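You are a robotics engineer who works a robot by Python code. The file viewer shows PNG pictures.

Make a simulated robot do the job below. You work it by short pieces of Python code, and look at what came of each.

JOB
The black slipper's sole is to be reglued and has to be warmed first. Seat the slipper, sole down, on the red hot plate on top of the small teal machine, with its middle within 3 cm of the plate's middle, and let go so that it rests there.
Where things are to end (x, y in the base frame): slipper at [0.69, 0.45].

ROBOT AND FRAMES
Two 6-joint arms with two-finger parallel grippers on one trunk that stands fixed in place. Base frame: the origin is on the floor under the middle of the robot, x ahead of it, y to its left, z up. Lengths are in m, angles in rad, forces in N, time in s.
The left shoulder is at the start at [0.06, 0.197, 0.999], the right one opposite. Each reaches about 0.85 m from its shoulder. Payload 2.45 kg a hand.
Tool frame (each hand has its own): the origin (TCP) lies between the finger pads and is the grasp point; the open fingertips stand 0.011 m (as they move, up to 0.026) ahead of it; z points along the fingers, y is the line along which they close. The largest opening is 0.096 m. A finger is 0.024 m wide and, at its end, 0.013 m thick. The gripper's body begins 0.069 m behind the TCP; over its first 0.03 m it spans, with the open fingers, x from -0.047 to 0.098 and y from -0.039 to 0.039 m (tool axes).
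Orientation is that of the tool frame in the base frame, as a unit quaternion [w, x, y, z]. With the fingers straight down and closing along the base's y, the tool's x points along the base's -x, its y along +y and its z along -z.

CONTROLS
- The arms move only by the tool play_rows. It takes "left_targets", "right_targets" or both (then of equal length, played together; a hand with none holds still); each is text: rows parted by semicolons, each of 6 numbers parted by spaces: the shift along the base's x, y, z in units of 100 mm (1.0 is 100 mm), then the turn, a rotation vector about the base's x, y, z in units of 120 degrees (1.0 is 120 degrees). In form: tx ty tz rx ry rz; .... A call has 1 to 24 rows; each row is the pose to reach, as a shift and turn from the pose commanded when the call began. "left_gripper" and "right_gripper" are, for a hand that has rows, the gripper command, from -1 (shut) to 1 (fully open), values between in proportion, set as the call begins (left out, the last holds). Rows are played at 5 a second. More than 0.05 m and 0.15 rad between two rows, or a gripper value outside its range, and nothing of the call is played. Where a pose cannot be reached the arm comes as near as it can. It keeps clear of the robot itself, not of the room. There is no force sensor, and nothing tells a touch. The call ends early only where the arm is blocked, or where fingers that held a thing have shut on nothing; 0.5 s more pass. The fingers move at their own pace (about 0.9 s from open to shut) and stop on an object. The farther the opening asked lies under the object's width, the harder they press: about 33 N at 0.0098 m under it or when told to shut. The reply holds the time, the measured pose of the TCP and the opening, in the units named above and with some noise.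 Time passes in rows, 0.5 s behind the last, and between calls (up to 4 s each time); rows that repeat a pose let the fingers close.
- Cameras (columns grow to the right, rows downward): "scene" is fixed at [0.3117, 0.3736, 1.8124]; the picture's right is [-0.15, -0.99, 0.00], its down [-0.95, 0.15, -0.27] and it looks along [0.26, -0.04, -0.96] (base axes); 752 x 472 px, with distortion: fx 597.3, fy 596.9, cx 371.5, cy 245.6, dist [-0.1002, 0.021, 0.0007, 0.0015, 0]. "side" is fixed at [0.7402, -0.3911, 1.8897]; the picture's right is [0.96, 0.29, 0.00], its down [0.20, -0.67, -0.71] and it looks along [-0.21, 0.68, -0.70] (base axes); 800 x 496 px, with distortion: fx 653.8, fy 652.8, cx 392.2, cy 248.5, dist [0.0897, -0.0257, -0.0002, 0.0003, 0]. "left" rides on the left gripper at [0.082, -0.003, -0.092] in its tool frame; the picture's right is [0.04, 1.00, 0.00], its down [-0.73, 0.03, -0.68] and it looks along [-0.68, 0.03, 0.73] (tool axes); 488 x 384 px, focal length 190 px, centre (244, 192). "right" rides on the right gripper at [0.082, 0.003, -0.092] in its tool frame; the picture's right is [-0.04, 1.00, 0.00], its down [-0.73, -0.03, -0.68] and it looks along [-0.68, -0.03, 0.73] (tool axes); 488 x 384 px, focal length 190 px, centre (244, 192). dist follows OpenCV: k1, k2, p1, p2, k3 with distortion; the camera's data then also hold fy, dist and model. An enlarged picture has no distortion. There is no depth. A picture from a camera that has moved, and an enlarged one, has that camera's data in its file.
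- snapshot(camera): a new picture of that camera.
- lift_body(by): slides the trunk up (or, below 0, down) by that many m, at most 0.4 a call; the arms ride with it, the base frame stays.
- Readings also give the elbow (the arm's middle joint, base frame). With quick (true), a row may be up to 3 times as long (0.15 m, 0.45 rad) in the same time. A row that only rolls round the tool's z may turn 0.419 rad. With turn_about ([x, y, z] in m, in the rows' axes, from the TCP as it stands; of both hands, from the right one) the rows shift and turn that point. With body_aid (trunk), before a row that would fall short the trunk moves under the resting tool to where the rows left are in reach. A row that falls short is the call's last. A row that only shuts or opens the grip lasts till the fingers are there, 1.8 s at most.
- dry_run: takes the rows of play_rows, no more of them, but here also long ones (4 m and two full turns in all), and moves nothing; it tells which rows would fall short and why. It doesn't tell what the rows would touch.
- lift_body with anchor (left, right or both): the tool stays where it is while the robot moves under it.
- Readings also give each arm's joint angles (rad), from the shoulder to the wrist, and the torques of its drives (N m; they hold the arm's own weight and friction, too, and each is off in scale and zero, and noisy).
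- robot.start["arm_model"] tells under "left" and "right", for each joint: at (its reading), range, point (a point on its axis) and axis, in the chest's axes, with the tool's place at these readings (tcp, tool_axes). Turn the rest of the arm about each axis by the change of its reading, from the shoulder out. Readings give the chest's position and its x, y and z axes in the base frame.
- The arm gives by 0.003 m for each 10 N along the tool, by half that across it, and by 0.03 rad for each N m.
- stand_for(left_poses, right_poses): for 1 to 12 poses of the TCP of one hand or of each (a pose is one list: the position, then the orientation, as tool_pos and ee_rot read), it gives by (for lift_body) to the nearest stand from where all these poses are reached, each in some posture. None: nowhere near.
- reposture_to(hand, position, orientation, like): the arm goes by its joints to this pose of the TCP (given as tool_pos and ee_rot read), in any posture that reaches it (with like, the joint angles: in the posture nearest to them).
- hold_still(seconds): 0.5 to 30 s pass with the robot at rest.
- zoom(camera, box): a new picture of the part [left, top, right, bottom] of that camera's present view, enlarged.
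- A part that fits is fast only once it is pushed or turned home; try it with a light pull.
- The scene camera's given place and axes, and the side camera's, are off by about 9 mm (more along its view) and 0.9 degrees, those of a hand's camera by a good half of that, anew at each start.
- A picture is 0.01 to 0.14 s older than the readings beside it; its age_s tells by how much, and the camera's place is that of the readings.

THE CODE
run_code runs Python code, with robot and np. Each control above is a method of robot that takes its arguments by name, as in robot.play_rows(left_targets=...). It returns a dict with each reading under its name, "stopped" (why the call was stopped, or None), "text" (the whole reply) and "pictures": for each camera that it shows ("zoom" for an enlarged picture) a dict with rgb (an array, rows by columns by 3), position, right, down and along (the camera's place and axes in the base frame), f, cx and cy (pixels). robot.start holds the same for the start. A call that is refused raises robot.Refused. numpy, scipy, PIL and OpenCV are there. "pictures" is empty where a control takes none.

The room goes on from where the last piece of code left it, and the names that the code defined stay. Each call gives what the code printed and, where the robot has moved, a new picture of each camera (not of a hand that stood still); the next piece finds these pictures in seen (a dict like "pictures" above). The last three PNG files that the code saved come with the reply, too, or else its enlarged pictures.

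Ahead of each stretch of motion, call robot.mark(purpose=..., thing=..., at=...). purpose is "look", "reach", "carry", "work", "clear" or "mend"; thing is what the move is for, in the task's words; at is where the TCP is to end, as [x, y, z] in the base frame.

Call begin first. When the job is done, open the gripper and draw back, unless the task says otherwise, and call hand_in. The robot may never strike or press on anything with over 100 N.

Request:
begin()

```text
The code runs in /workdir/runs/start0.
clock: 0.0
left_tool_pos: [0.4021, 0.4345, 1.1254]
left_ee_rot: [0.0, 0.0, 1.0, 0.0]
left_opening: 0.0961
left_joint angles: [0.291, 0.134, 0.0, 1.272, -0.335, 1.627, -0.33]
left_joint torques: [-2.28, -11.32, 0.2, -6.26, 0.03, 0.04, 0.03]
left_elbow: [0.1389, 0.332, 1.2981]
right_tool_pos: [0.4368, 0.05, 1.1662]
right_ee_rot: [-0.001, 0.0, 1.0, -0.001]
right_opening: 0.0959
right_joint angles: [-0.771, 0.688, 0.0, 0.848, -0.258, 1.847, 0.731]
right_joint torques: [-4.04, -14.09, -0.19, -5.21, 0.08, 0.0, 0.02]
right_elbow: [0.2308, -0.1206, 1.277]
trunk travel left (down, up): [-0.474, 0.116]
chest position: [0.0003, -0.0012, 0.9977]
chest axes: [[1.0, 0.0, -0.0005], [0.0, 1.0, 0.0], [0.0005, 0.0, 1.0]]
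at 0 s; pictures: scene, right, left, side
```

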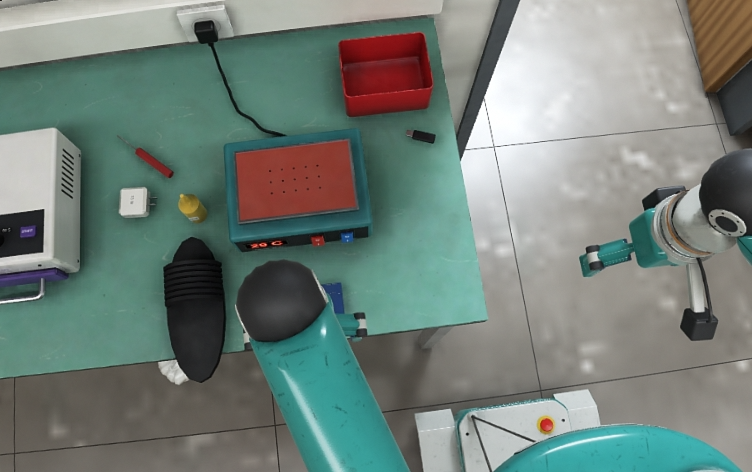

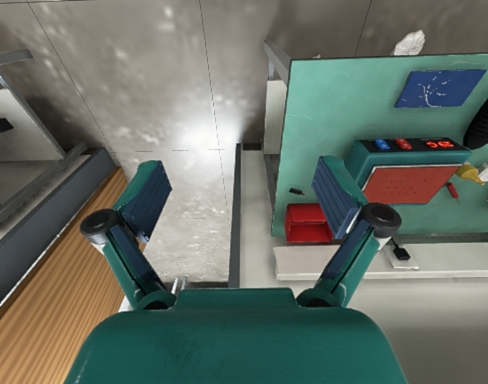

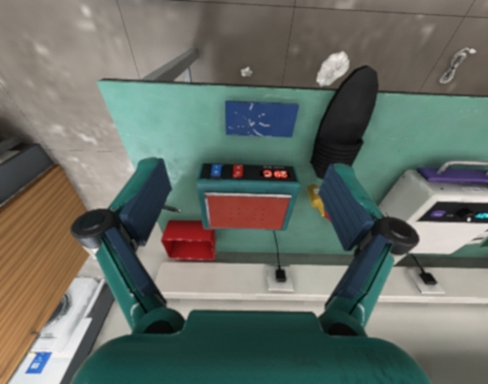

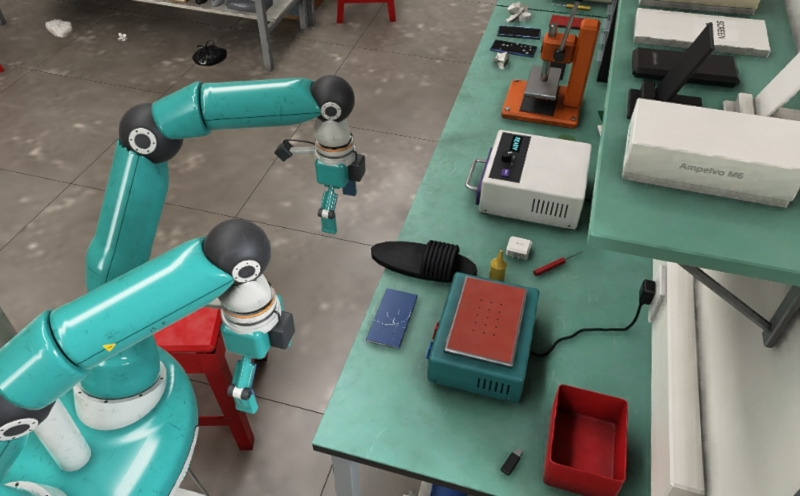

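```python
import pickle, os
print(robot.start.keys())
for k,v in robot.start['pictures'].items():
    print(k,{a:b for a,b in v.items() if a!='rgb'})
print(robot.start['arm_model'])
z1=robot.zoom(camera='scene',box=[130,225,270,395])
z2=robot.zoom(camera='side',box=[360,215,500,305])
z3=robot.zoom(camera='left',box=[290,50,400,190])
for z in (z1,z2,z3):
    print({a:(b if a!='rgb' else b.shape) for a,b in z['pictures']['zoom'].items()})
```

```text
dict_keys(['stopped', 'text', 'clock', 'left_tool_pos', 'left_ee_rot', 'left_opening', 'left_joint angles', 'left_joint torques', 'left_elbow', 'right_tool_pos', 'right_ee_rot', 'right_opening', 'right_joint angles', 'right_joint torques', 'right_elbow', 'trunk travel left (down, up)', 'chest position', 'chest axes', 'pictures', 'arm_model'])
scene {'position': array([0.3117, 0.3736, 1.8124]), 'right': array([-0.1506, -0.9886,  0.    ]), 'down': array([-0.9525,  0.1451, -0.2678]), 'along': array([ 0.2648, -0.0403, -0.9635]), 'f': 597.3, 'cx': 371.5, 'cy': 245.6, 'fy': 596.9, 'dist': array([-0.1002,  0.021 ,  0.0007,  0.0015,  0.    ]), 'model': 'radial', 'age_s': 0.052}
right {'position': array([0.3541, 0.0526, 1.2585]), 'right': array([0.0403, 0.9992, 0.0011]), 'down': array([ 0.7342, -0.0304,  0.6783]), 'along': array([ 0.6777, -0.0265, -0.7348]), 'f': 190.2, 'cx': 244.0, 'cy': 192.0, 'age_s': 0.029}
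left {'position': array([0.3191, 0.4304, 1.216 ]), 'right': array([-0.0397,  0.9992,  0.0013]), 'down': array([0.7325, 0.0282, 0.6803]), 'along': array([ 0.6797,  0.0279, -0.733 ]), 'f': 190.2, 'cx': 244.0, 'cy': 192.0, 'age_s': 0.055}
side {'position': array([ 0.7402, -0.3911,  1.8897]), 'right': array([0.9572, 0.2894, 0.    ]), 'down': array([ 0.2035, -0.6732, -0.7109]), 'along': array([-0.2057,  0.6805, -0.7033]), 'f': 653.8, 'cx': 392.2, 'cy': 248.5, 'fy': 652.8, 'dist': array([ 0.0897, -0.0257, -0.0002,  0.0003,  0.    ]), 'model': 'radial', 'age_s': 0.058}
{'left': {'at': [0.29095, 0.13456, 0.0, 1.27182, -0.33545, 1.62665, -0.32952], 'range': [[-2.25147, 2.25147], [-1.46608, 2.05949], [0.0, 0.0], [0.03491, 2.56563], [-2.86234, 2.86234], [-2.00713, 2.00713], [-3.00197, 3.00197]], 'point': [[0.0596, 0.1429, -0.147], [0.0595, 0.1972, 0.0015], [0.0724, 0.2349, 0.0937], [0.1361, 0.3309, 0.3009], [0.2167, 0.3707, 0.3396], [0.4, 0.4331, 0.3507], [0.4001, 0.4332, 0.2807]], 'axis': [[-0.0005, 0.3429, 0.9394], [-0.2867, 0.8999, -0.3286], [0.0, 0.0, 0.0], [-0.2867, 0.8999, -0.3286], [-0.945, -0.322, -0.0572], [-0.3225, 0.9466, 0.0], [-0.0014, -0.0005, 1.0]], 'slides': [False, False, False, False, False, False, False], 'tcp': [0.4003, 0.4332, 0.1291], 'tool_axes': [[-1.0, 0.0011, -0.0014], [0.0011, 1.0, 0.0005], [0.0014, 0.0005, -1.0]]}, 'right': {'at': [-0.77178, 0.68679, 0.0, 0.8491, -0.25796, 1.84603, 0.73147], 'range': [[-2.25147, 2.25147], [-1.46608, 2.05949], [0.0, 0.0], [0.03491, 2.56563], [-2.86234, 2.86234], [-2.00713, 2.00713], [-3.00197, 3.00197]], 'point': [[0.0596, -0.143, -0.147], [0.0595, -0.1972, 0.0015], [0.1051, -0.1821, 0.0897], [0.2312, -0.1212, 0.281], [0.2956, -0.0756, 0.3388], [0.4345, 0.0491, 0.3916], [0.4345, 0.0491, 0.3216]], 'axis': [[0.0005, 0.3429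, -0.9394], [-0.6976, 0.6732, 0.2454], [0.0, 0.0, 0.0], [-0.6976, 0.6732, 0.2454], [0.7161, 0.6428, 0.2722], [-0.668, 0.7442, 0.0], [0.0004, 0.0003, -1.0]], 'slides': [False, False, False, False, False, False, False], 'tcp': [0.4346, 0.0492, 0.17], 'tool_axes': [[-1.0, 0.0, -0.0004], [0.0, 1.0, 0.0003], [0.0004, 0.0003, -1.0]]}}
{'position': array([0.3117, 0.3736, 1.8124]), 'right': array([-0.1506, -0.9886,  0.    ]), 'down': array([-0.9525,  0.1451, -0.2678]), 'along': array([ 0.2648, -0.0403, -0.9635]), 'f': 1618.2, 'cx': 849.2, 'cy': 56.9, 'age_s': 0.052, 'rgb': (472, 752, 3)}
{'position': array([ 0.7402, -0.3911,  1.8897]), 'right': array([0.9572, 0.2894, 0.    ]), 'down': array([ 0.2035, -0.6732, -0.7109]), 'along': array([-0.2057,  0.6805, -0.7033]), 'f': 3622.0, 'cx': 191.4, 'cy': 185.8, 'age_s': 0.058, 'rgb': (499, 800, 3)}
{'position': array([0.3191, 0.4304, 1.216 ]), 'right': array([-0.0397,  0.9992,  0.0013]), 'down': array([0.7325, 0.0282, 0.6803]), 'along': array([ 0.6797,  0.0279, -0.733 ]), 'f': 521.7, 'cx': -33.0, 'cy': 389.5, 'age_s': 0.055, 'rgb': (384, 488, 3)}
at 0 s; pictures: 002_zoom.png, 003_zoom.png, 004_zoom.png
```

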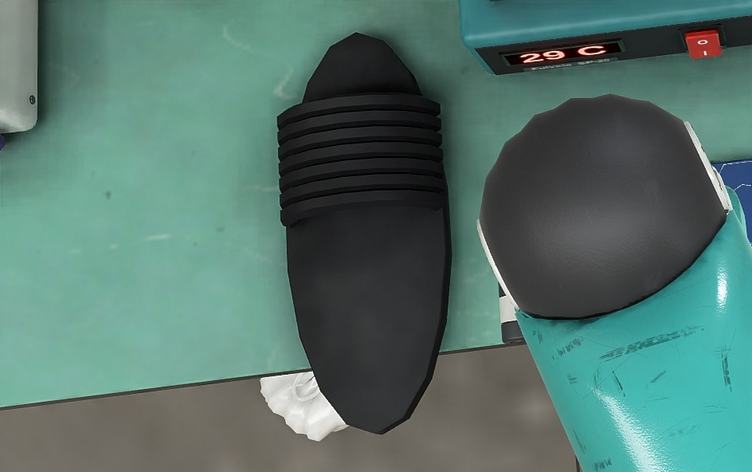

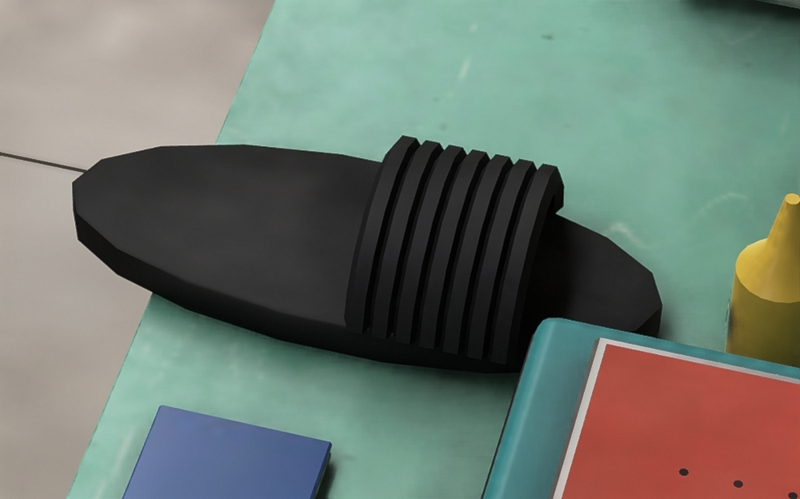

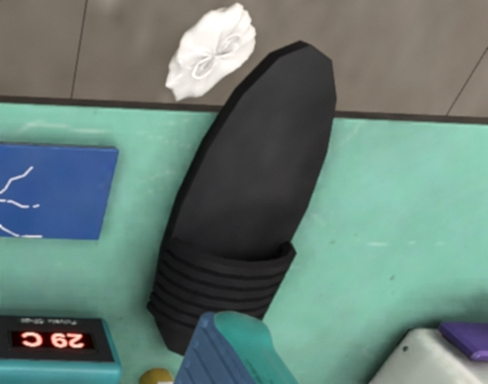

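```python
import cv2
from PIL import Image
from scipy.spatial.transform import Rotation as Rot
def ray(c,u,v):
    fx=c['f']; fy=c.get('fy',fx)
    if 'dist' in c and c['dist'] is not None:
        K=np.array([[fx,0,c['cx']],[0,fy,c['cy']],[0,0,1]])
        x,y=cv2.undistortPoints(np.array([[[u,v]]],float),K,np.array(c['dist']))[0,0]
    else:
        x=(u-c['cx'])/fx; y=(v-c['cy'])/fy
    d=c['along']+x*c['right']+y*c['down']
    return np.array(c['position']),d/np.linalg.norm(d)
def onz(c,u,v,z):
    p,d=ray(c,u,v); return p+d*(z-p[2])/d[2]
def tri(*obs):
    A=np.zeros((3,3));b=np.zeros(3);rs=[]
    for c,u,v in obs:
        p,d=ray(c,u,v);M=np.eye(3)-np.outer(d,d);A+=M;b+=M@p;rs.append((p,M))
    X=np.linalg.solve(A,b)
    return X.round(4),[round(float(np.linalg.norm(M@(X-p))),4) for p,M in rs]
def proj(c,X):
    d=np.array(X)-c['position']; x=d@c['right']/(d@c['along']); y=d@c['down']/(d@c['along'])
    if 'dist' in c:
        k1,k2,p1,p2,k3=c['dist']; r2=x*x+y*y; k=1+k1*r2+k2*r2*r2
        x,y=x*k+2*p1*x*y+p2*(r2+2*x*x), y*k+p1*(r2+2*y*y)+2*p2*x*y
    return np.array([c['cx']+c['f']*x,c['cy']+c.get('fy',c['f'])*y])
Z1,Z2,Z3=[z['pictures']['zoom'] for z in (z1,z2,z3)]
S0=robot.start['pictures']
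Z4=robot.zoom(camera='scene',box=[200,115,400,265])['pictures']['zoom']
Z5=robot.zoom(camera='side',box=[360,255,580,415])['pictures']['zoom']
Z6=robot.zoom(camera='left',box=[170,90,350,240])['pictures']['zoom']
```

```text
at 0 s; pictures: 005_zoom.png, 006_zoom.png, 007_zoom.png
```

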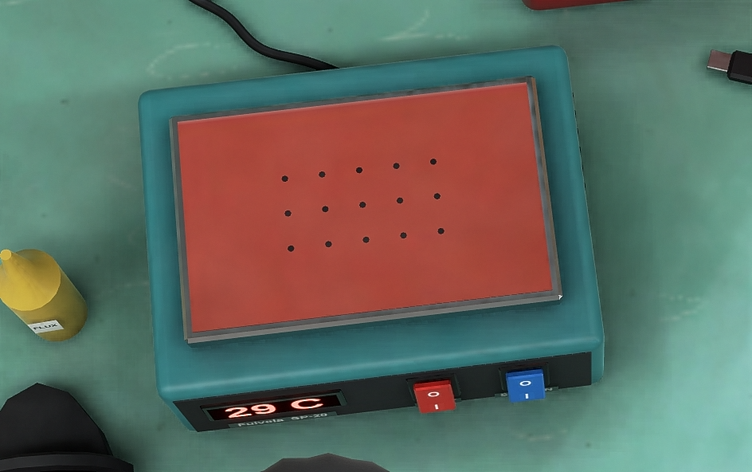

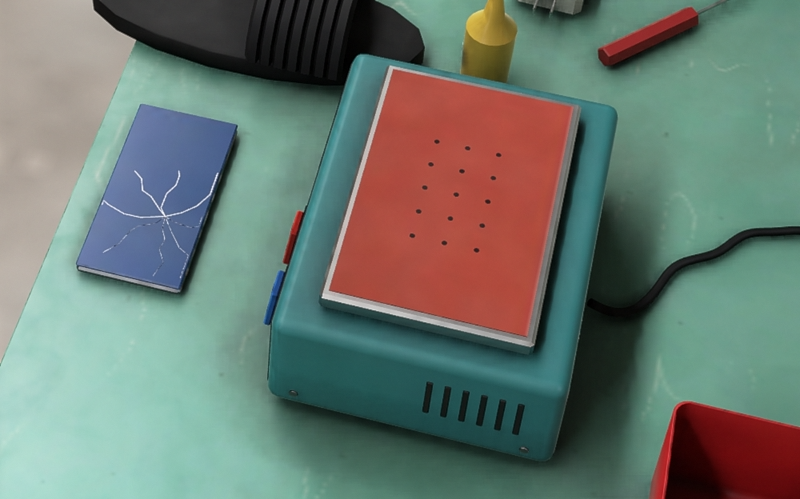

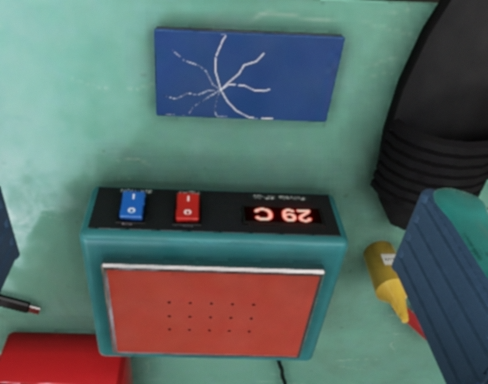

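```python
pts={
'centre':[(Z4,362.5,204.5),(Z5,456,194.5),(Z6,211,317)],
'far-left':[(Z4,178,122),(Z5,574,106),(Z6,298,357)],
'far-right':[(Z4,527,83),(Z5,528,336),(Z6,116,351)],
'near-right':[(Z4,551,290),(Z5,329,291),(Z6,106,269)],
'near-left':[(Z4,192,332),(Z5,393,68),(Z6,321,275)],
'heel top':[(Z1,381,432),(Z2,73,181),(Z3,312,44)],
'toe top':[(Z1,357,33),(Z2,661,305)],
'bottle tip':[(Z4,6,255),(Z2,792,199)],
'phone near-left':[(Z5,141,104),(Z6,344,37)],
'phone far-left':[(Z5,237,125),(Z6,326,121)],
'phone far-right':[(Z5,180,289),(Z6,157,115),(S0['scene'],341,283)],
'phone near-right':[(Z5,77,265),(Z6,155,30)],
'table corner':[(S0['scene'],487,320),(S0['side'],313,444),(S0['left'],98,81),(S0['right'],291,60)],
}
for k,v in pts.items():
    print(k,tri(*v), tri(*v[:2])[0])
def enh(c,name,g=0.5,s=2):
    a=(255*(c['rgb']/255.)**g).astype(np.uint8)
    Image.fromarray(a).resize((a.shape[1]*s,a.shape[0]*s),Image.BICUBIC).save(name)
enh(Z1,'a.png');enh(Z2,'b.png');enh(Z3,'c.png')
```

```text
centre (array([0.688 , 0.4463, 0.8981]), [0.0065, 0.0075, 0.0072]) [0.6869 0.44   0.9031]
far-left (array([0.7468, 0.5399, 0.9014]), [0.0088, 0.0079, 0.0101]) [0.7458 0.5305 0.908 ]
far-right (array([0.7468, 0.3499, 0.8988]), [0.0039, 0.0046, 0.0048]) [0.7455 0.346  0.9025]
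near-right (array([0.6285, 0.3515, 0.8951]), [0.004, 0.006, 0.0034]) [0.6277 0.3491 0.8971]
near-left (array([0.6282, 0.5423, 0.8975]), [0.0093, 0.0087, 0.0088]) [0.6283 0.5338 0.9044]
heel top (array([0.3828, 0.6459, 0.8174]), [0.0139, 0.0103, 0.0117]) [0.3875 0.6374 0.8224]
toe top (array([0.6371, 0.6334, 0.8277]), [0.0086, 0.0086]) [0.6371 0.6334 0.8277]
bottle tip (array([0.6816, 0.6233, 0.9106]), [0.0077, 0.0077]) [0.6816 0.6233 0.9106]
phone near-left (array([0.448 , 0.5484, 0.7955]), [0.0056, 0.0056]) [0.448  0.5484 0.7955]
phone far-left (array([0.5198, 0.5471, 0.7996]), [0.0065, 0.0065]) [0.5198 0.5471 0.7996]
phone far-right (array([0.5247, 0.3939, 0.8013]), [0.0067, 0.0034, 0.0063]) [0.5214 0.3946 0.7999]
phone near-right (array([0.4495, 0.3951, 0.7967]), [0.0035, 0.0035]) [0.4495 0.3951 0.7967]
table corner (array([0.4268, 0.1481, 0.7872]), [0.007, 0.0016, 0.0036, 0.0032]) [0.4285 0.1506 0.7827]
at 0 s; pictures: a.png, b.png, c.png
```

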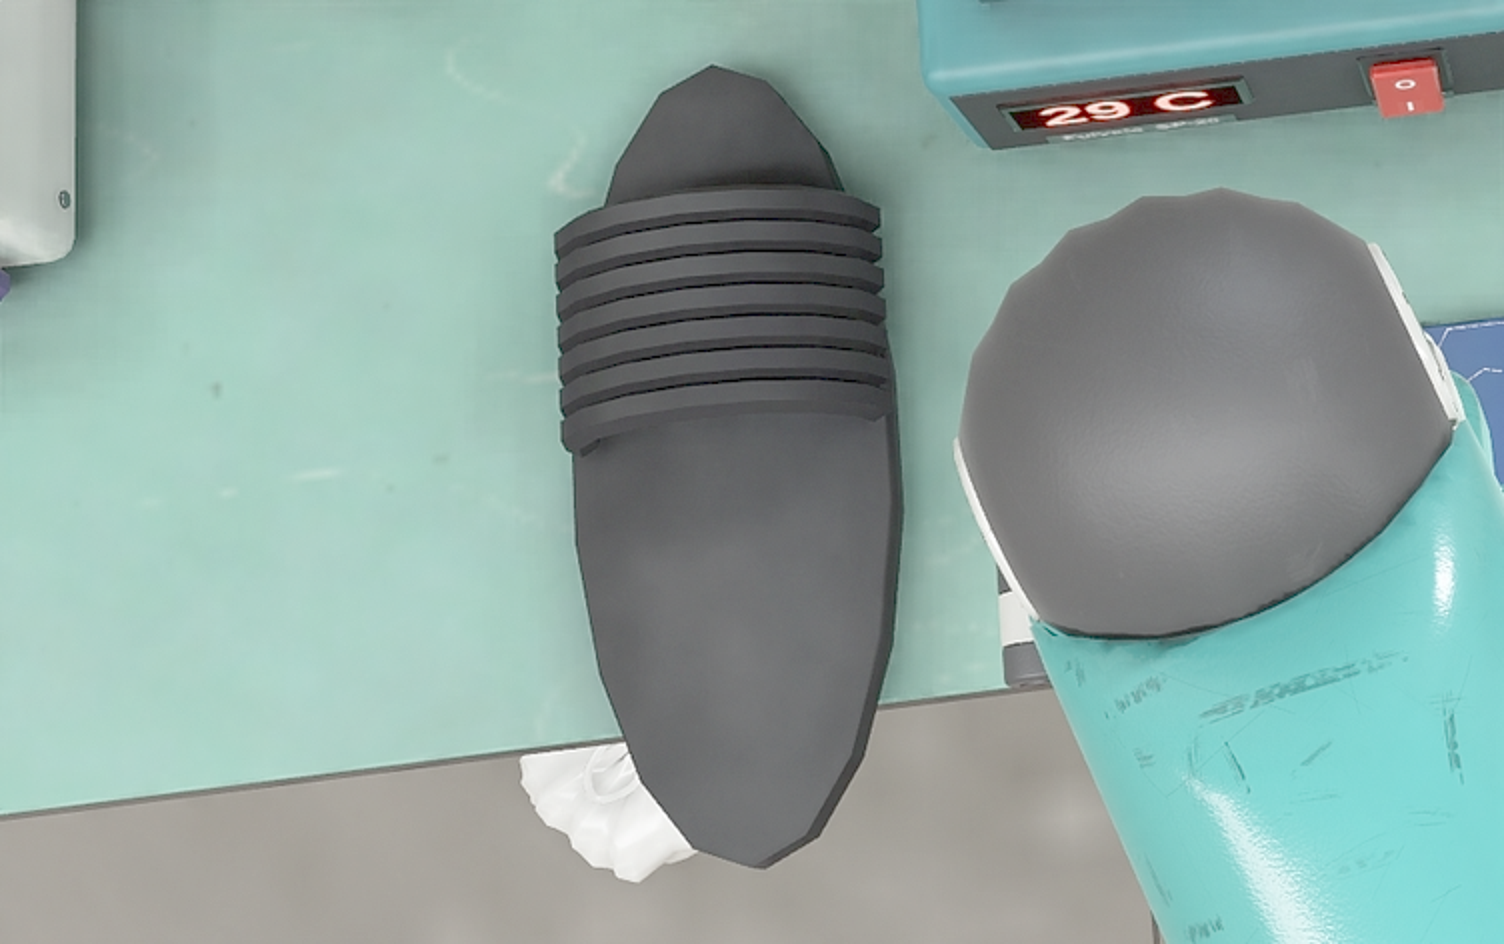

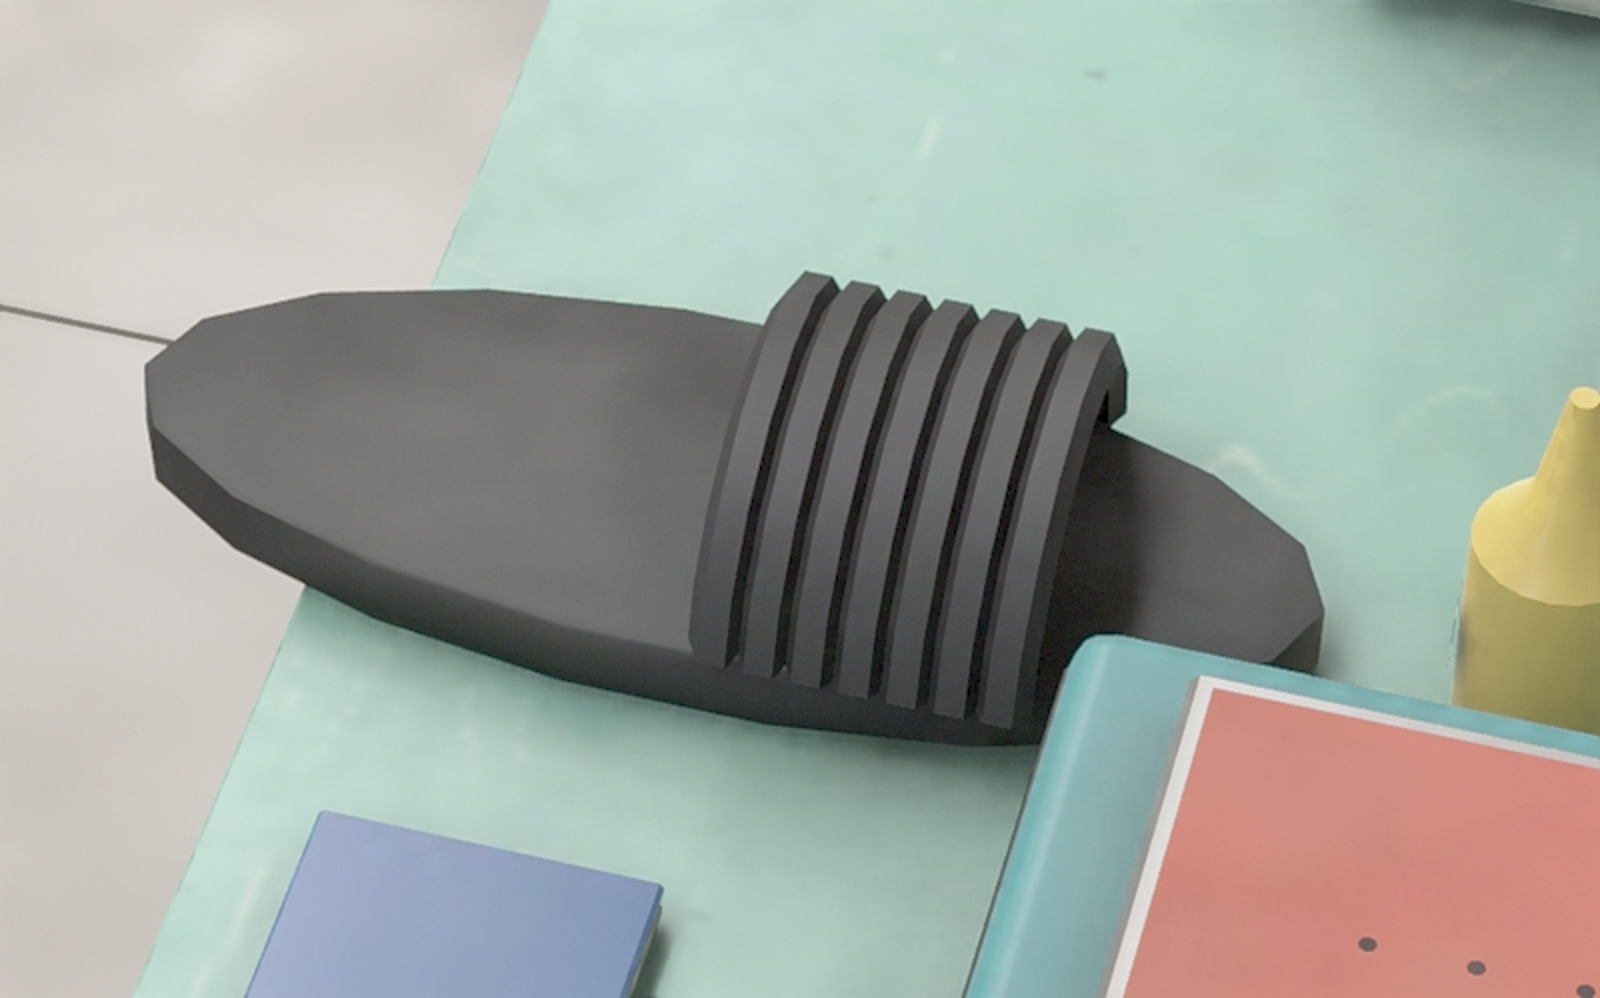

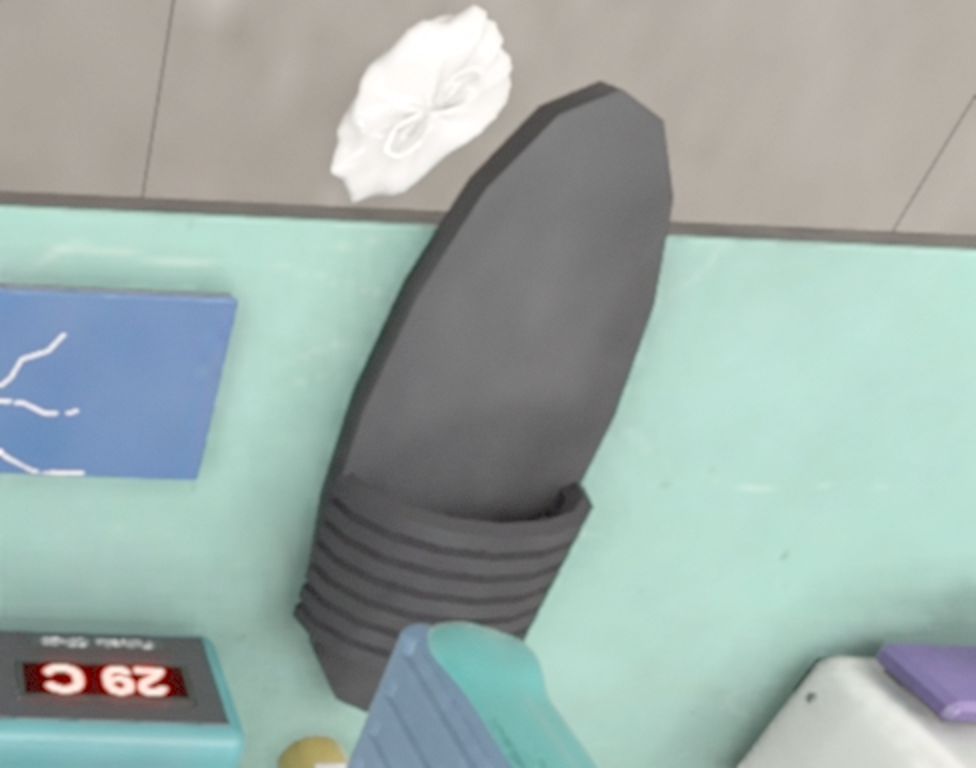

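```python
Z7=robot.zoom(camera='side',box=[250,120,420,245])['pictures']['zoom']
Z8=robot.zoom(camera='scene',box=[565,175,745,350])['pictures']['zoom']
Z9=robot.zoom(camera='right',box=[340,55,488,215])['pictures']['zoom']
enh(Z7,'a.png',0.8);enh(Z8,'b.png',0.8);enh(Z9,'c.png',0.8)
```

```text
at 0 s; pictures: a.png, b.png, c.png
```

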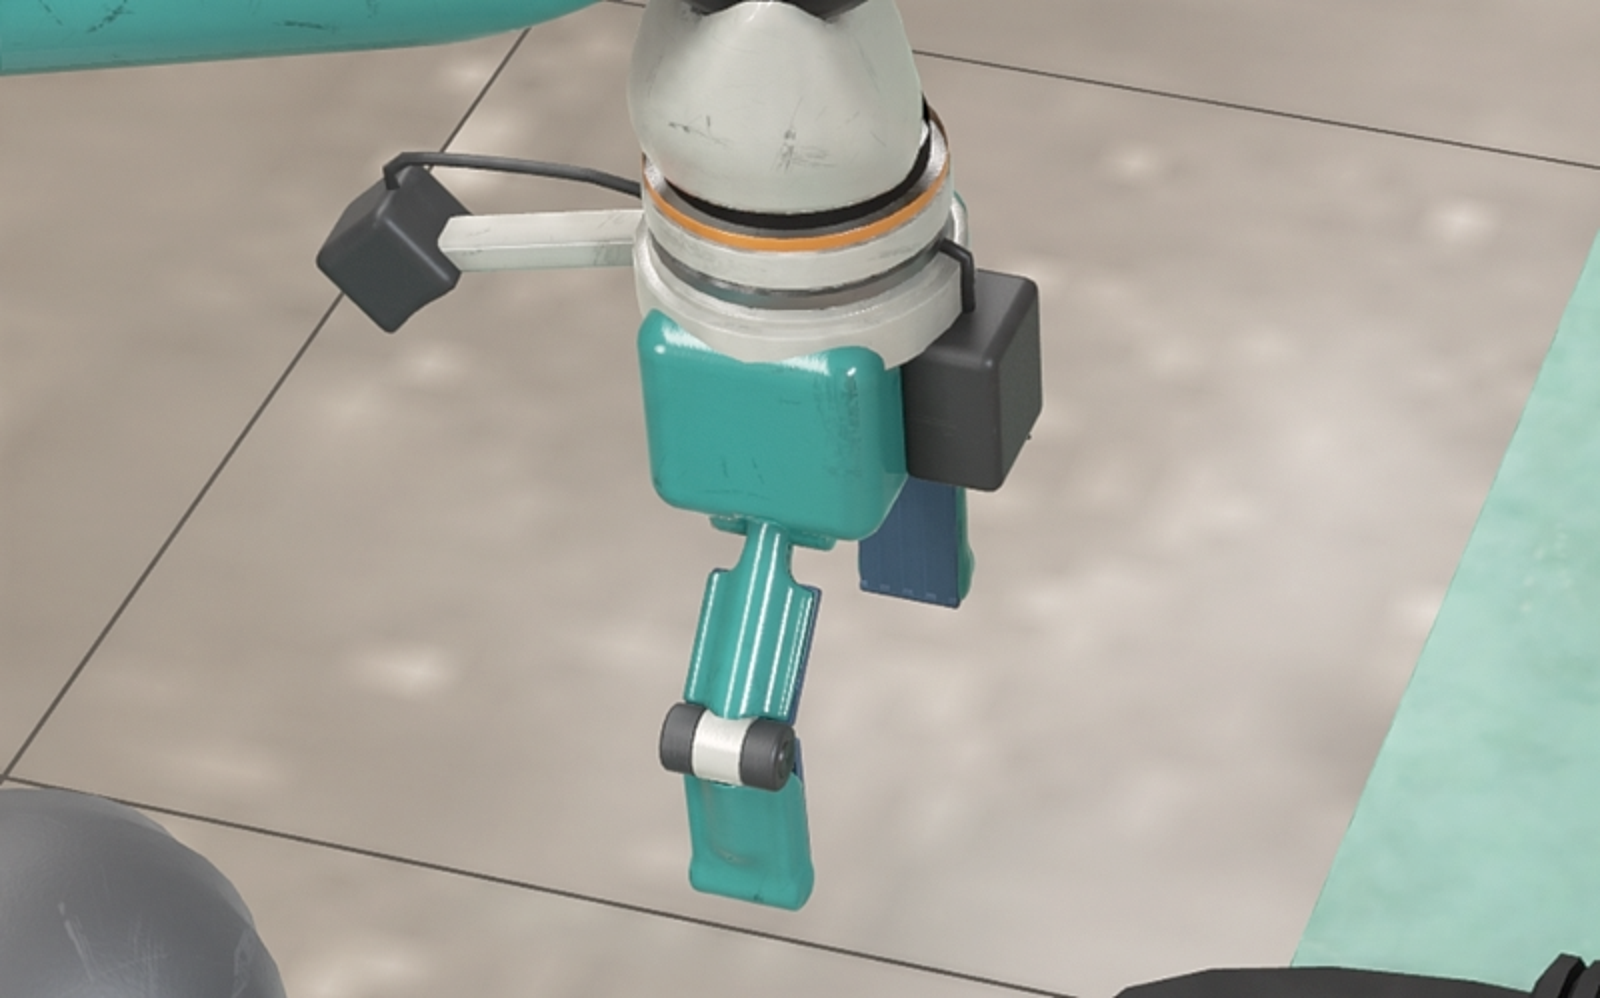

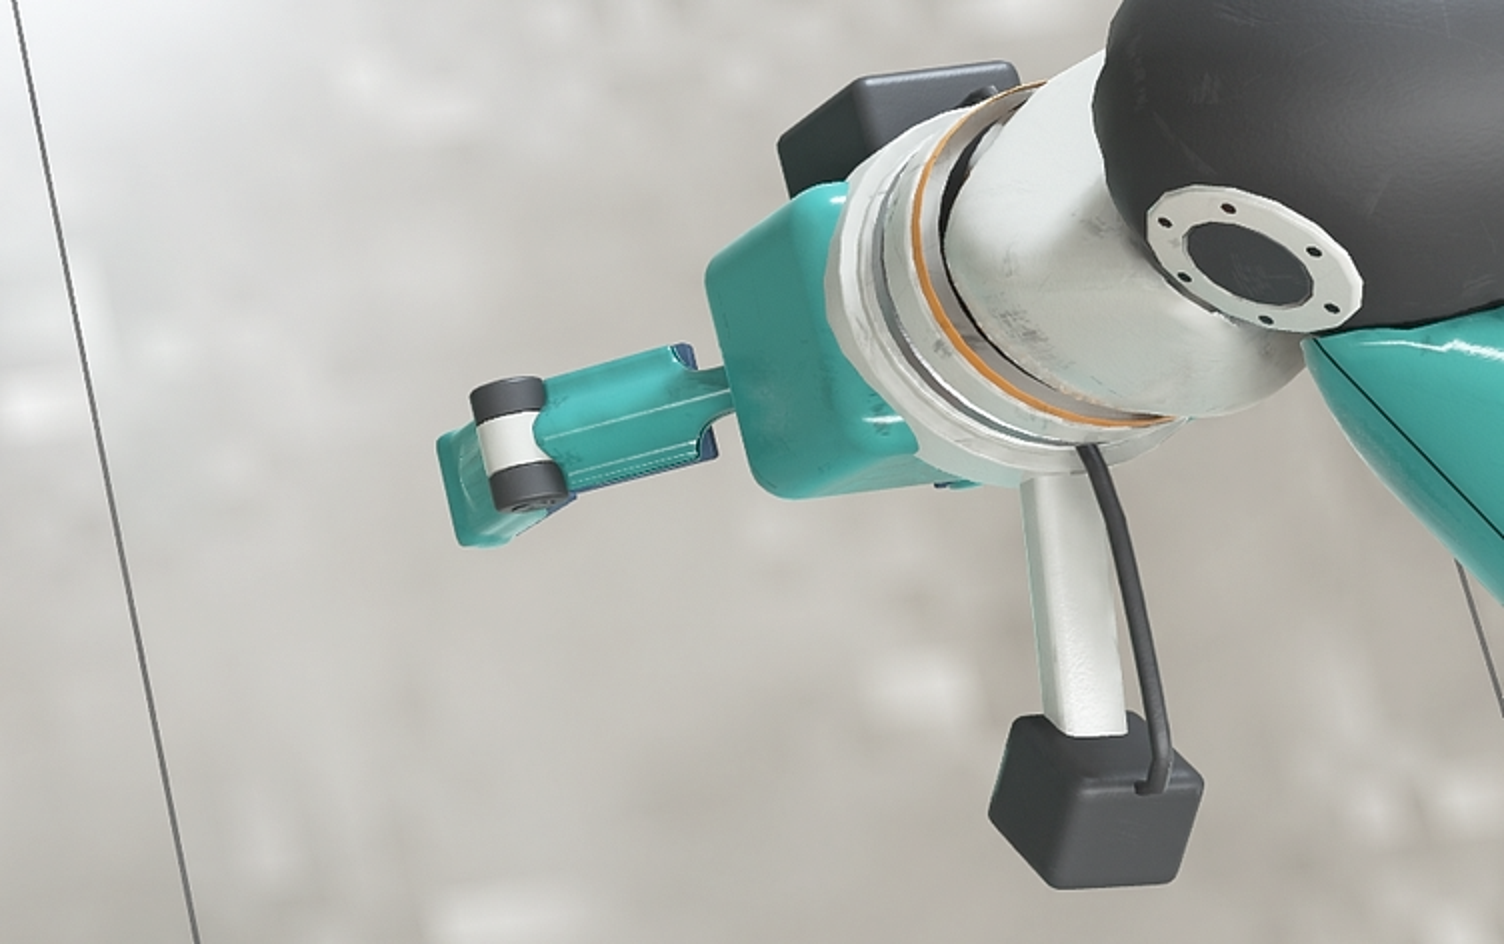

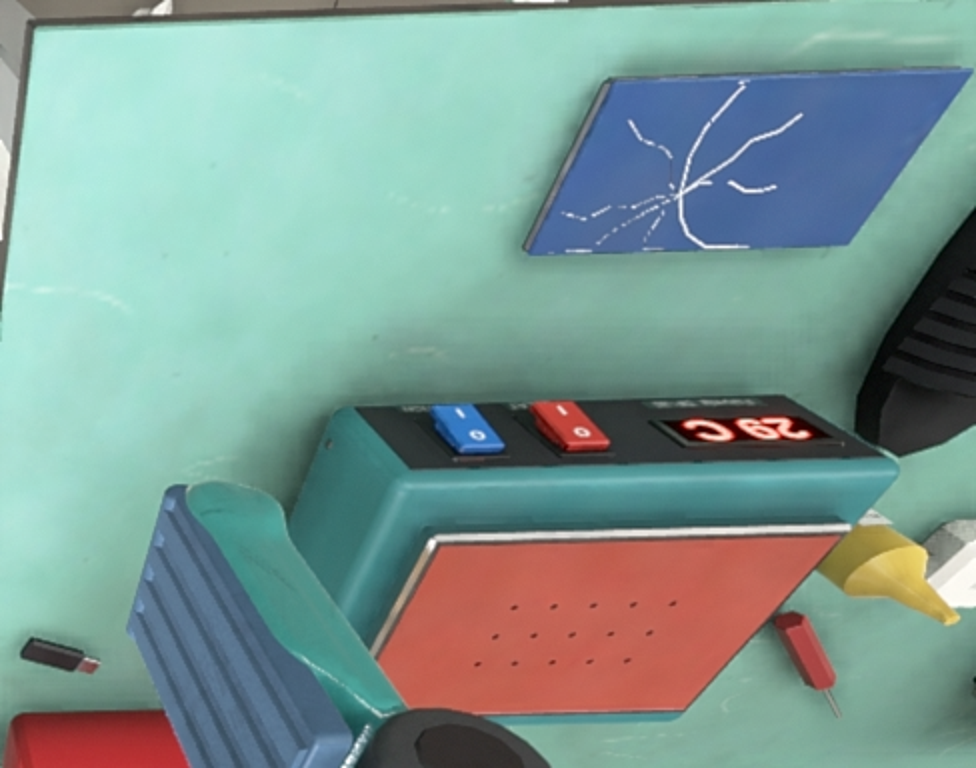

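```python
from scipy.optimize import least_squares
for n,L in dict(scene=[Z1,Z4,Z8,S0['scene']],side=[Z2,Z5,Z7,S0['side']],left=[Z3,Z6,S0['left']],right=[Z9,S0['right']]).items():
    for c in L: c['name']=n
pts['centre'].append((Z9,286.2,317.2)); pts['near-right'].append((Z9,219,273)); pts['near-left'].append((Z9,422,267.5)); pts['far-left'].append((Z9,340,355))
pts['phone near-left'].append((Z9,486,34.5)); pts['phone far-left'].append((Z9,424,122)); pts['phone far-right'].append((Z9,264.5,127)); pts['phone near-right'].append((Z9,306,40))
pts['bottle tip']+= [(Z9,476,310),(Z6,405,321)]
pts['table corner'][3]=(Z9,17.5,13.5)
pts['crack']=[(Z5,165,217),(Z6,220,89.5),(Z9,340,97)]
pts['heel top']=[(Z1,378.5,433),(Z2,73,183.5),(Z3,309,45)]
pts['heel l']=[(Z1,348.5,424),(Z2,101.5,160),(Z3,331.5,60.5)]
pts['heel r']=[(Z1,405,418),(Z2,76,212.5),(Z3,278,58.5)]
pts['toe top']=[(Z1,356.5,32.5),(Z2,662,304.5)]
pts['toe l']=[(Z1,330.5,45.5),(Z2,652.5,273.5)]
T=np.array([0.4012,0.4335,1.1255]);TR=np.array([0.436,0.0495,1.1665])
known=[(Z7,430.5,295,T+[-.012,.048,-.011]),(Z7,479,303.5,T+[.012,.048,-.011]),
(S0['left'],163,159,T+[-.012,-.048,-.011]),(S0['left'],171,188,T+[.012,-.048,-.011]),(S0['left'],331,164,T+[-.012,.048,-.011]),(S0['left'],319,193,T+[.012,.048,-.011]),
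(S0['right'],161,161,TR+[-.012,-.048,-.011]),(S0['right'],172,189,TR+[.012,-.048,-.011]),(S0['right'],319,157,TR+[-.012,.048,-.011]),(S0['right'],311,186,TR+[.012,.048,-.011]),
(Z8,223,246,TR+[0,.060,-.010])]
names=['scene','side','left','right']
def adj(c,par):
    p=par[c['name']]; Rm=np.stack([c['right'],c['down'],c['along']],1)
    R2=Rm@Rot.from_rotvec(p[3:]).as_matrix()
    d={k:v for k,v in c.items()}; d['position']=c['position']+Rm@p[:3]; d['right'],d['down'],d['along']=R2.T
    return d
def bundle(pts,known):
    keys=list(pts); X0=np.array([tri(*pts[k])[0] for k in keys])
    def unpack(x): return {n:x[6*i:6*i+6] for i,n in enumerate(names)},dict(zip(keys,x[24:].reshape(-1,3)))
    def res(x):
        par,X=unpack(x); r=[]
        for n in names:
            s=1 if n in('scene','side') else .6
            r+=list(par[n][:3]/(s*np.array([.005,.005,.008])))+list(par[n][3:]/(s*.01))
        for k in keys:
            for c,u,v in pts[k]:
                a=adj(c,par); dist=(X[k]-a['position'])@a['along']
                r+=list((proj(a,X[k])-[u,v])*dist/c['f']/(.002 if k=='table corner' else .0008))
        for c,u,v,P in known:
            a=adj(c,par); dist=(P-a['position'])@a['along']
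            r+=list((proj(a,P)-[u,v])*dist/c['f']/.0015)
        for grp in (['centre','far-left','far-right','near-left','near-right'],['crack','phone near-left','phone far-left','phone far-right','phone near-right'],['heel top','heel l','heel r','toe top','toe l']):
            z=np.array([X[k][2] for k in grp]); r+=list((z-z.mean())/.001)
        return np.array(r)
    s=least_squares(res,np.r_[np.zeros(24),X0.ravel()],loss='soft_l1')
    par,X=unpack(s.x); print('cost',s.cost,len(s.fun),'max',np.abs(s.fun).max())
    for n in names: print(n,par[n].round(4))
    for k in keys: print(k,X[k].round(4))
    return par,X
par,X=bundle(pts,known)
```

```text
cost 19.578620139349773 173 max 2.62454215576916
scene [-0.0004 -0.0013 -0.0079 -0.004  -0.0007 -0.024 ]
side [-0.0011  0.0001 -0.0044  0.0046  0.0074  0.0068]
left [-0.0013  0.0005  0.0126 -0.0001 -0.0069 -0.0025]
right [ 0.0014  0.0013  0.0073 -0.0048  0.0099 -0.0056]
centre [0.6897 0.4486 0.8969]
far-left [0.7503 0.543  0.8968]
far-right [0.7492 0.3529 0.8969]
near-right [0.6297 0.3533 0.8965]
near-left [0.6294 0.5441 0.8969]
heel top [0.3849 0.645  0.818 ]
toe top [0.6384 0.646  0.8178]
bottle tip [0.6841 0.637  0.8996]
phone near-left [0.4548 0.5423 0.8083]
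phone far-left [0.5253 0.5429 0.8083]
phone far-right [0.5254 0.3942 0.8083]
phone near-right [0.4549 0.3941 0.8078]
table corner [0.4307 0.1504 0.7948]
crack [0.5    0.4483 0.8092]
heel l [0.3924 0.6628 0.818 ]
heel r [0.3921 0.6285 0.8183]
toe l [0.6315 0.6627 0.8178]
at 0 s; pictures: none, as the robot has not moved
```

```python
A1,A2,A3,A4,A5,A9=[adj(c,par) for c in (Z1,Z2,Z3,Z4,Z5,Z9)]
print('sole width',onz(A1,576/2,540/2,.818),onz(A1,892/2,510/2,.818))
print('feet',[onz(A2,u/2,v/2,.818).round(4) for u,v in [(697,664),(727,668),(980,722),(1010,727)]])
print('rear left corner',tri((A1,281,210),(A3,295.5,252.5)))
for uv in [(1127,372),(1114,333),(1126,412)]:
    print('front left corner',tri((A1,277.5,116),(A2,uv[0]/2,uv[1]/2)))
print('machine front top', onz(A4,165,398,.88),onz(A4,600,345,.88),'bottom',onz(A4,197,431,.80))
Za=robot.zoom(camera='scene',box=[150,245,240,320])['pictures']['zoom'];Za['name']='scene'
Zb=robot.zoom(camera='left',box=[300,120,375,185])['pictures']['zoom'];Zb['name']='left'
Zc=robot.zoom(camera='right',box=[428,90,488,160])['pictures']['zoom'];Zc['name']='right'
enh(Za,'a.png',0.45);enh(Zb,'b.png',0.45);enh(Zc,'c.png',0.45)
```

```text
sole width [0.49044151 0.69532138 0.818     ] [0.48739111 0.59792066 0.818     ]
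feet [array([0.519 , 0.5946, 0.818 ]), array([0.5251, 0.5952, 0.818 ]), array([0.5779, 0.595 , 0.818 ]), array([0.584 , 0.5954, 0.818 ])]
rear left corner (array([0.526 , 0.6988, 0.8212]), [0.0025, 0.0025])
front left corner (array([0.5868, 0.6956, 0.8252]), [0.0007, 0.0007])
front left corner (array([0.5834, 0.6913, 0.8393]), [0.0001, 0.0001])
front left corner (array([0.5887, 0.6986, 0.8122]), [0.0026, 0.0026])
machine front top [0.60144861 0.56318173 0.88      ] [0.60163796 0.33199188 0.88      ] bottom [0.60436852 0.56250741 0.8       ]
at 0 s; pictures: a.png, b.png, c.png
```

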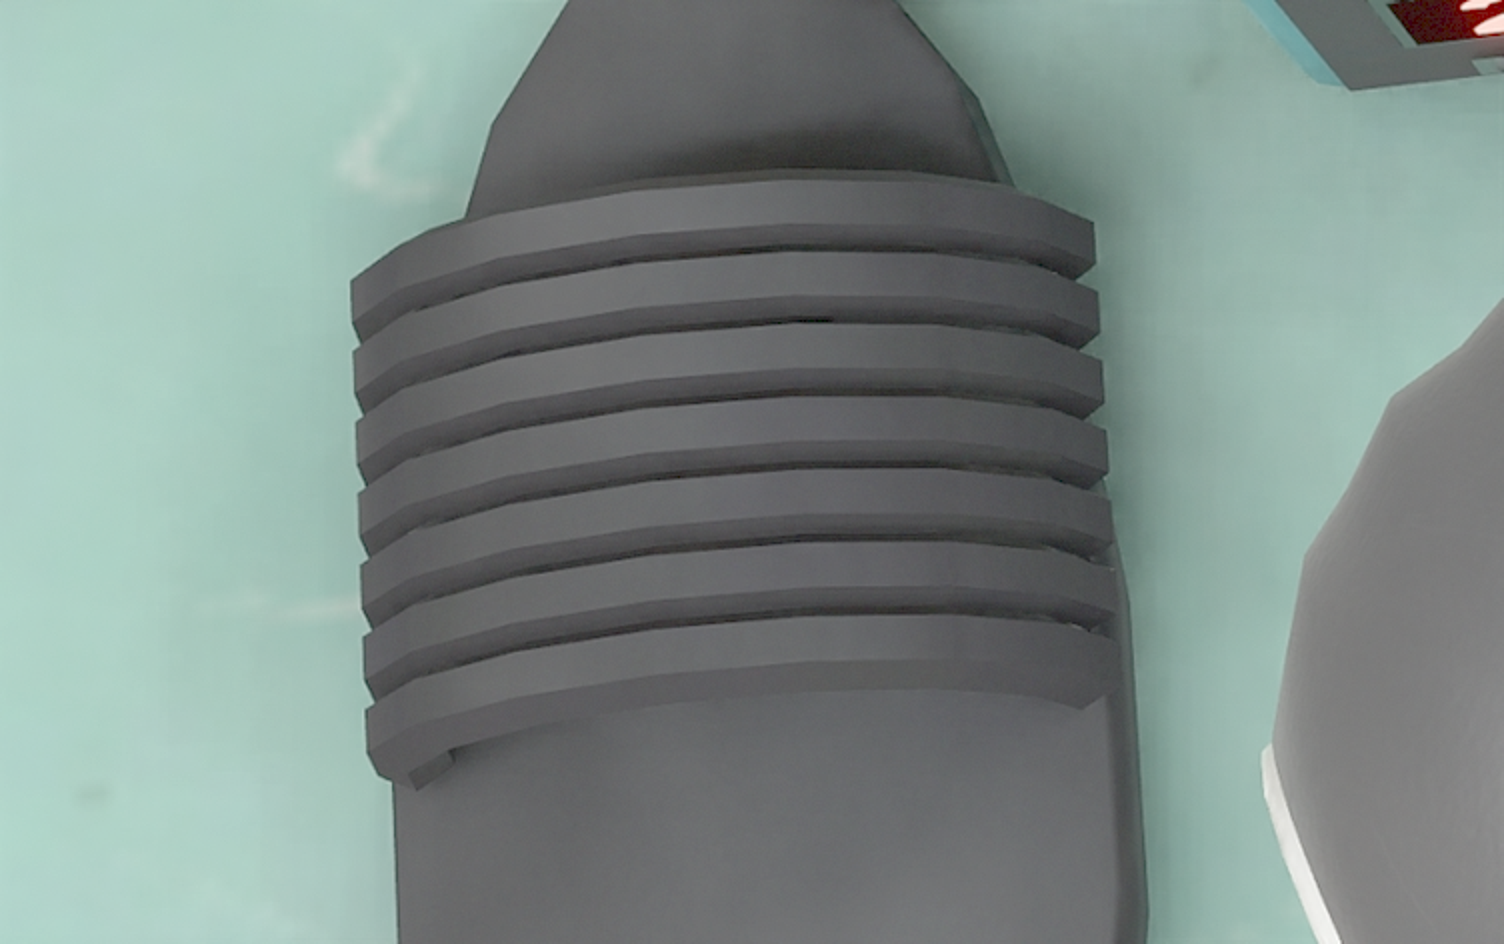

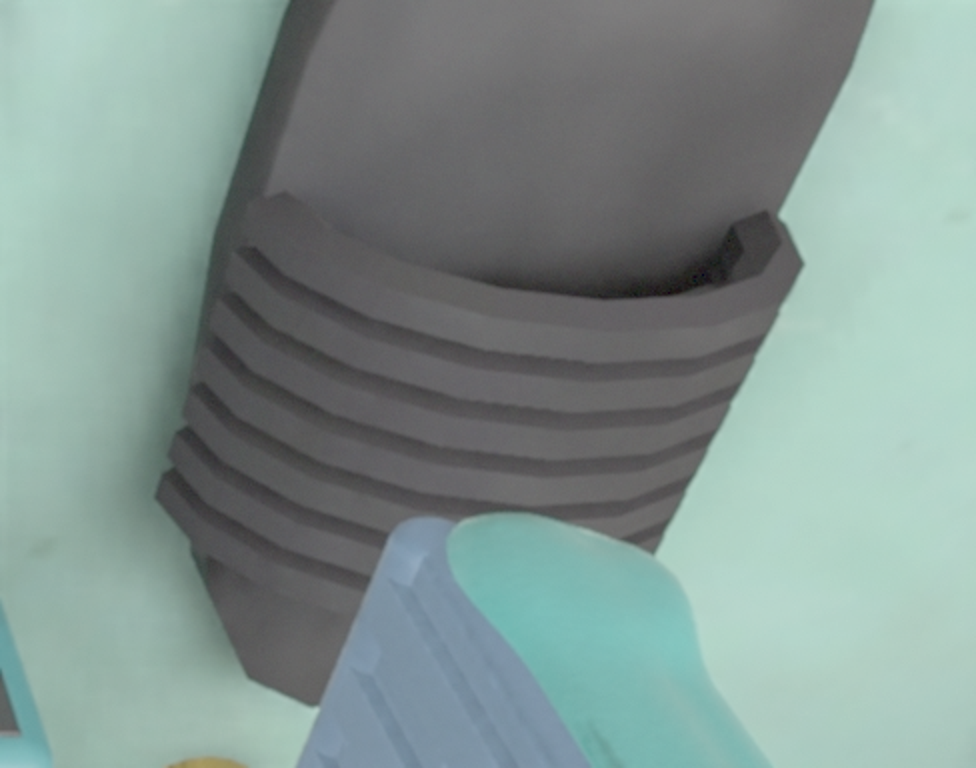

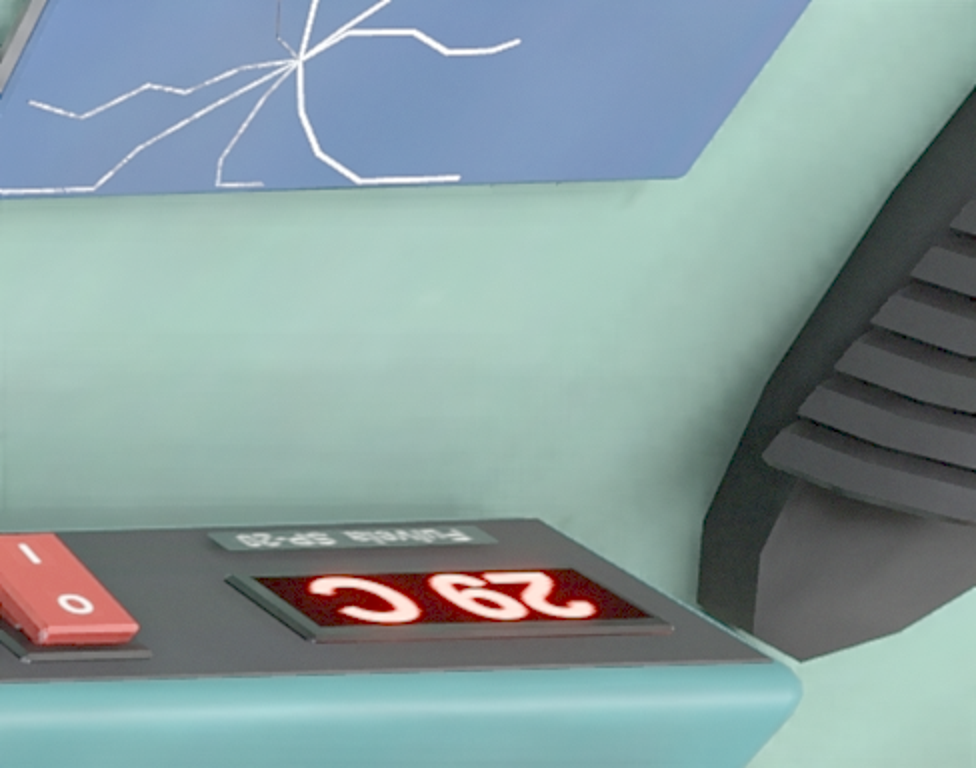

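```python
Aa,Ab,Ac=[adj(c,par) for c in (Za,Zb,Zc)]
def onx(c,u,v,x):
    p,d=ray(c,u,v); return (p+d*(x-p[0])/d[0]).round(4)
print([onx(Ab,u/2,v/2,.5251) for u,v in [(243,250),(320,297),(400,325),(500,350),(600,362),(700,355),(755,340)]])
print([onx(Aa,u/2,v/2,.5251) for u,v in [(366,708),(500,661),(640,633),(800,617),(950,614),(1060,623)]])
print([onx(A2,u/2,v/2,.584) for u,v in [(1010,727),(1114,333)]])
def quat(R): 
    q=R.as_quat(); return [q[3],q[0],q[1],q[2]]
def fromq(q): return Rot.from_quat([q[1],q[2],q[3],q[0]])
Rdown=fromq([0,0,1,0])
def ori(yaw,tilt): return Rot.from_euler('z',yaw,degrees=True)*Rot.from_euler('y',-tilt,degrees=True)*Rdown
print(ori(90,30).as_matrix().round(2))
def rows(poses,cur):
    p0,R0=cur
    return '; '.join(' '.join('%.5f'%v for v in np.r_[(np.array(p)-p0)*10,(R*R0.inv()).as_rotvec()/np.radians(120)]) for p,R in poses)
cur=(T.copy(),Rdown)
for tilt in (25,30):
    P=[([.53,.62,.95],ori(90,tilt)),([.552,.635,.89],ori(90,tilt)),([.552,.642,.845],ori(90,tilt)),([.545,.635,.89],ori(90,tilt)),([.53,.60,.98],ori(80,tilt)),([.61,.50,.985],ori(40,tilt)),([.686,.41,.975],ori(0,tilt)),([.686,.41,.943],ori(0,tilt)),([.63,.41,1.04],ori(0,tilt))]
    print(tilt,robot.dry_run(left_targets=rows(P,cur))['text'])
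```

```text
[array([0.5251, 0.5951, 0.8229]), array([0.5251, 0.6045, 0.8397]), array([0.5251, 0.6161, 0.8489]), array([0.5251, 0.6313, 0.8565]), array([0.5251, 0.648 , 0.8594]), array([0.5251, 0.6673, 0.8557]), array([0.5251, 0.6798, 0.8497])]
[array([0.5251, 0.6936, 0.8339]), array([0.5251, 0.6697, 0.8526]), array([0.5251, 0.6494, 0.859 ]), array([0.5251, 0.629 , 0.8567]), array([0.5251, 0.6117, 0.8472]), array([0.5251, 0.6004, 0.833 ])]
[array([0.584 , 0.5954, 0.8179]), array([0.584 , 0.6863, 0.8441])]
[[-0.   -1.    0.  ]
 [-0.87  0.    0.5 ]
 [-0.5   0.   -0.87]]
25 every row is in reach
30 every row is in reach
at 0 s; pictures: scene, side
```

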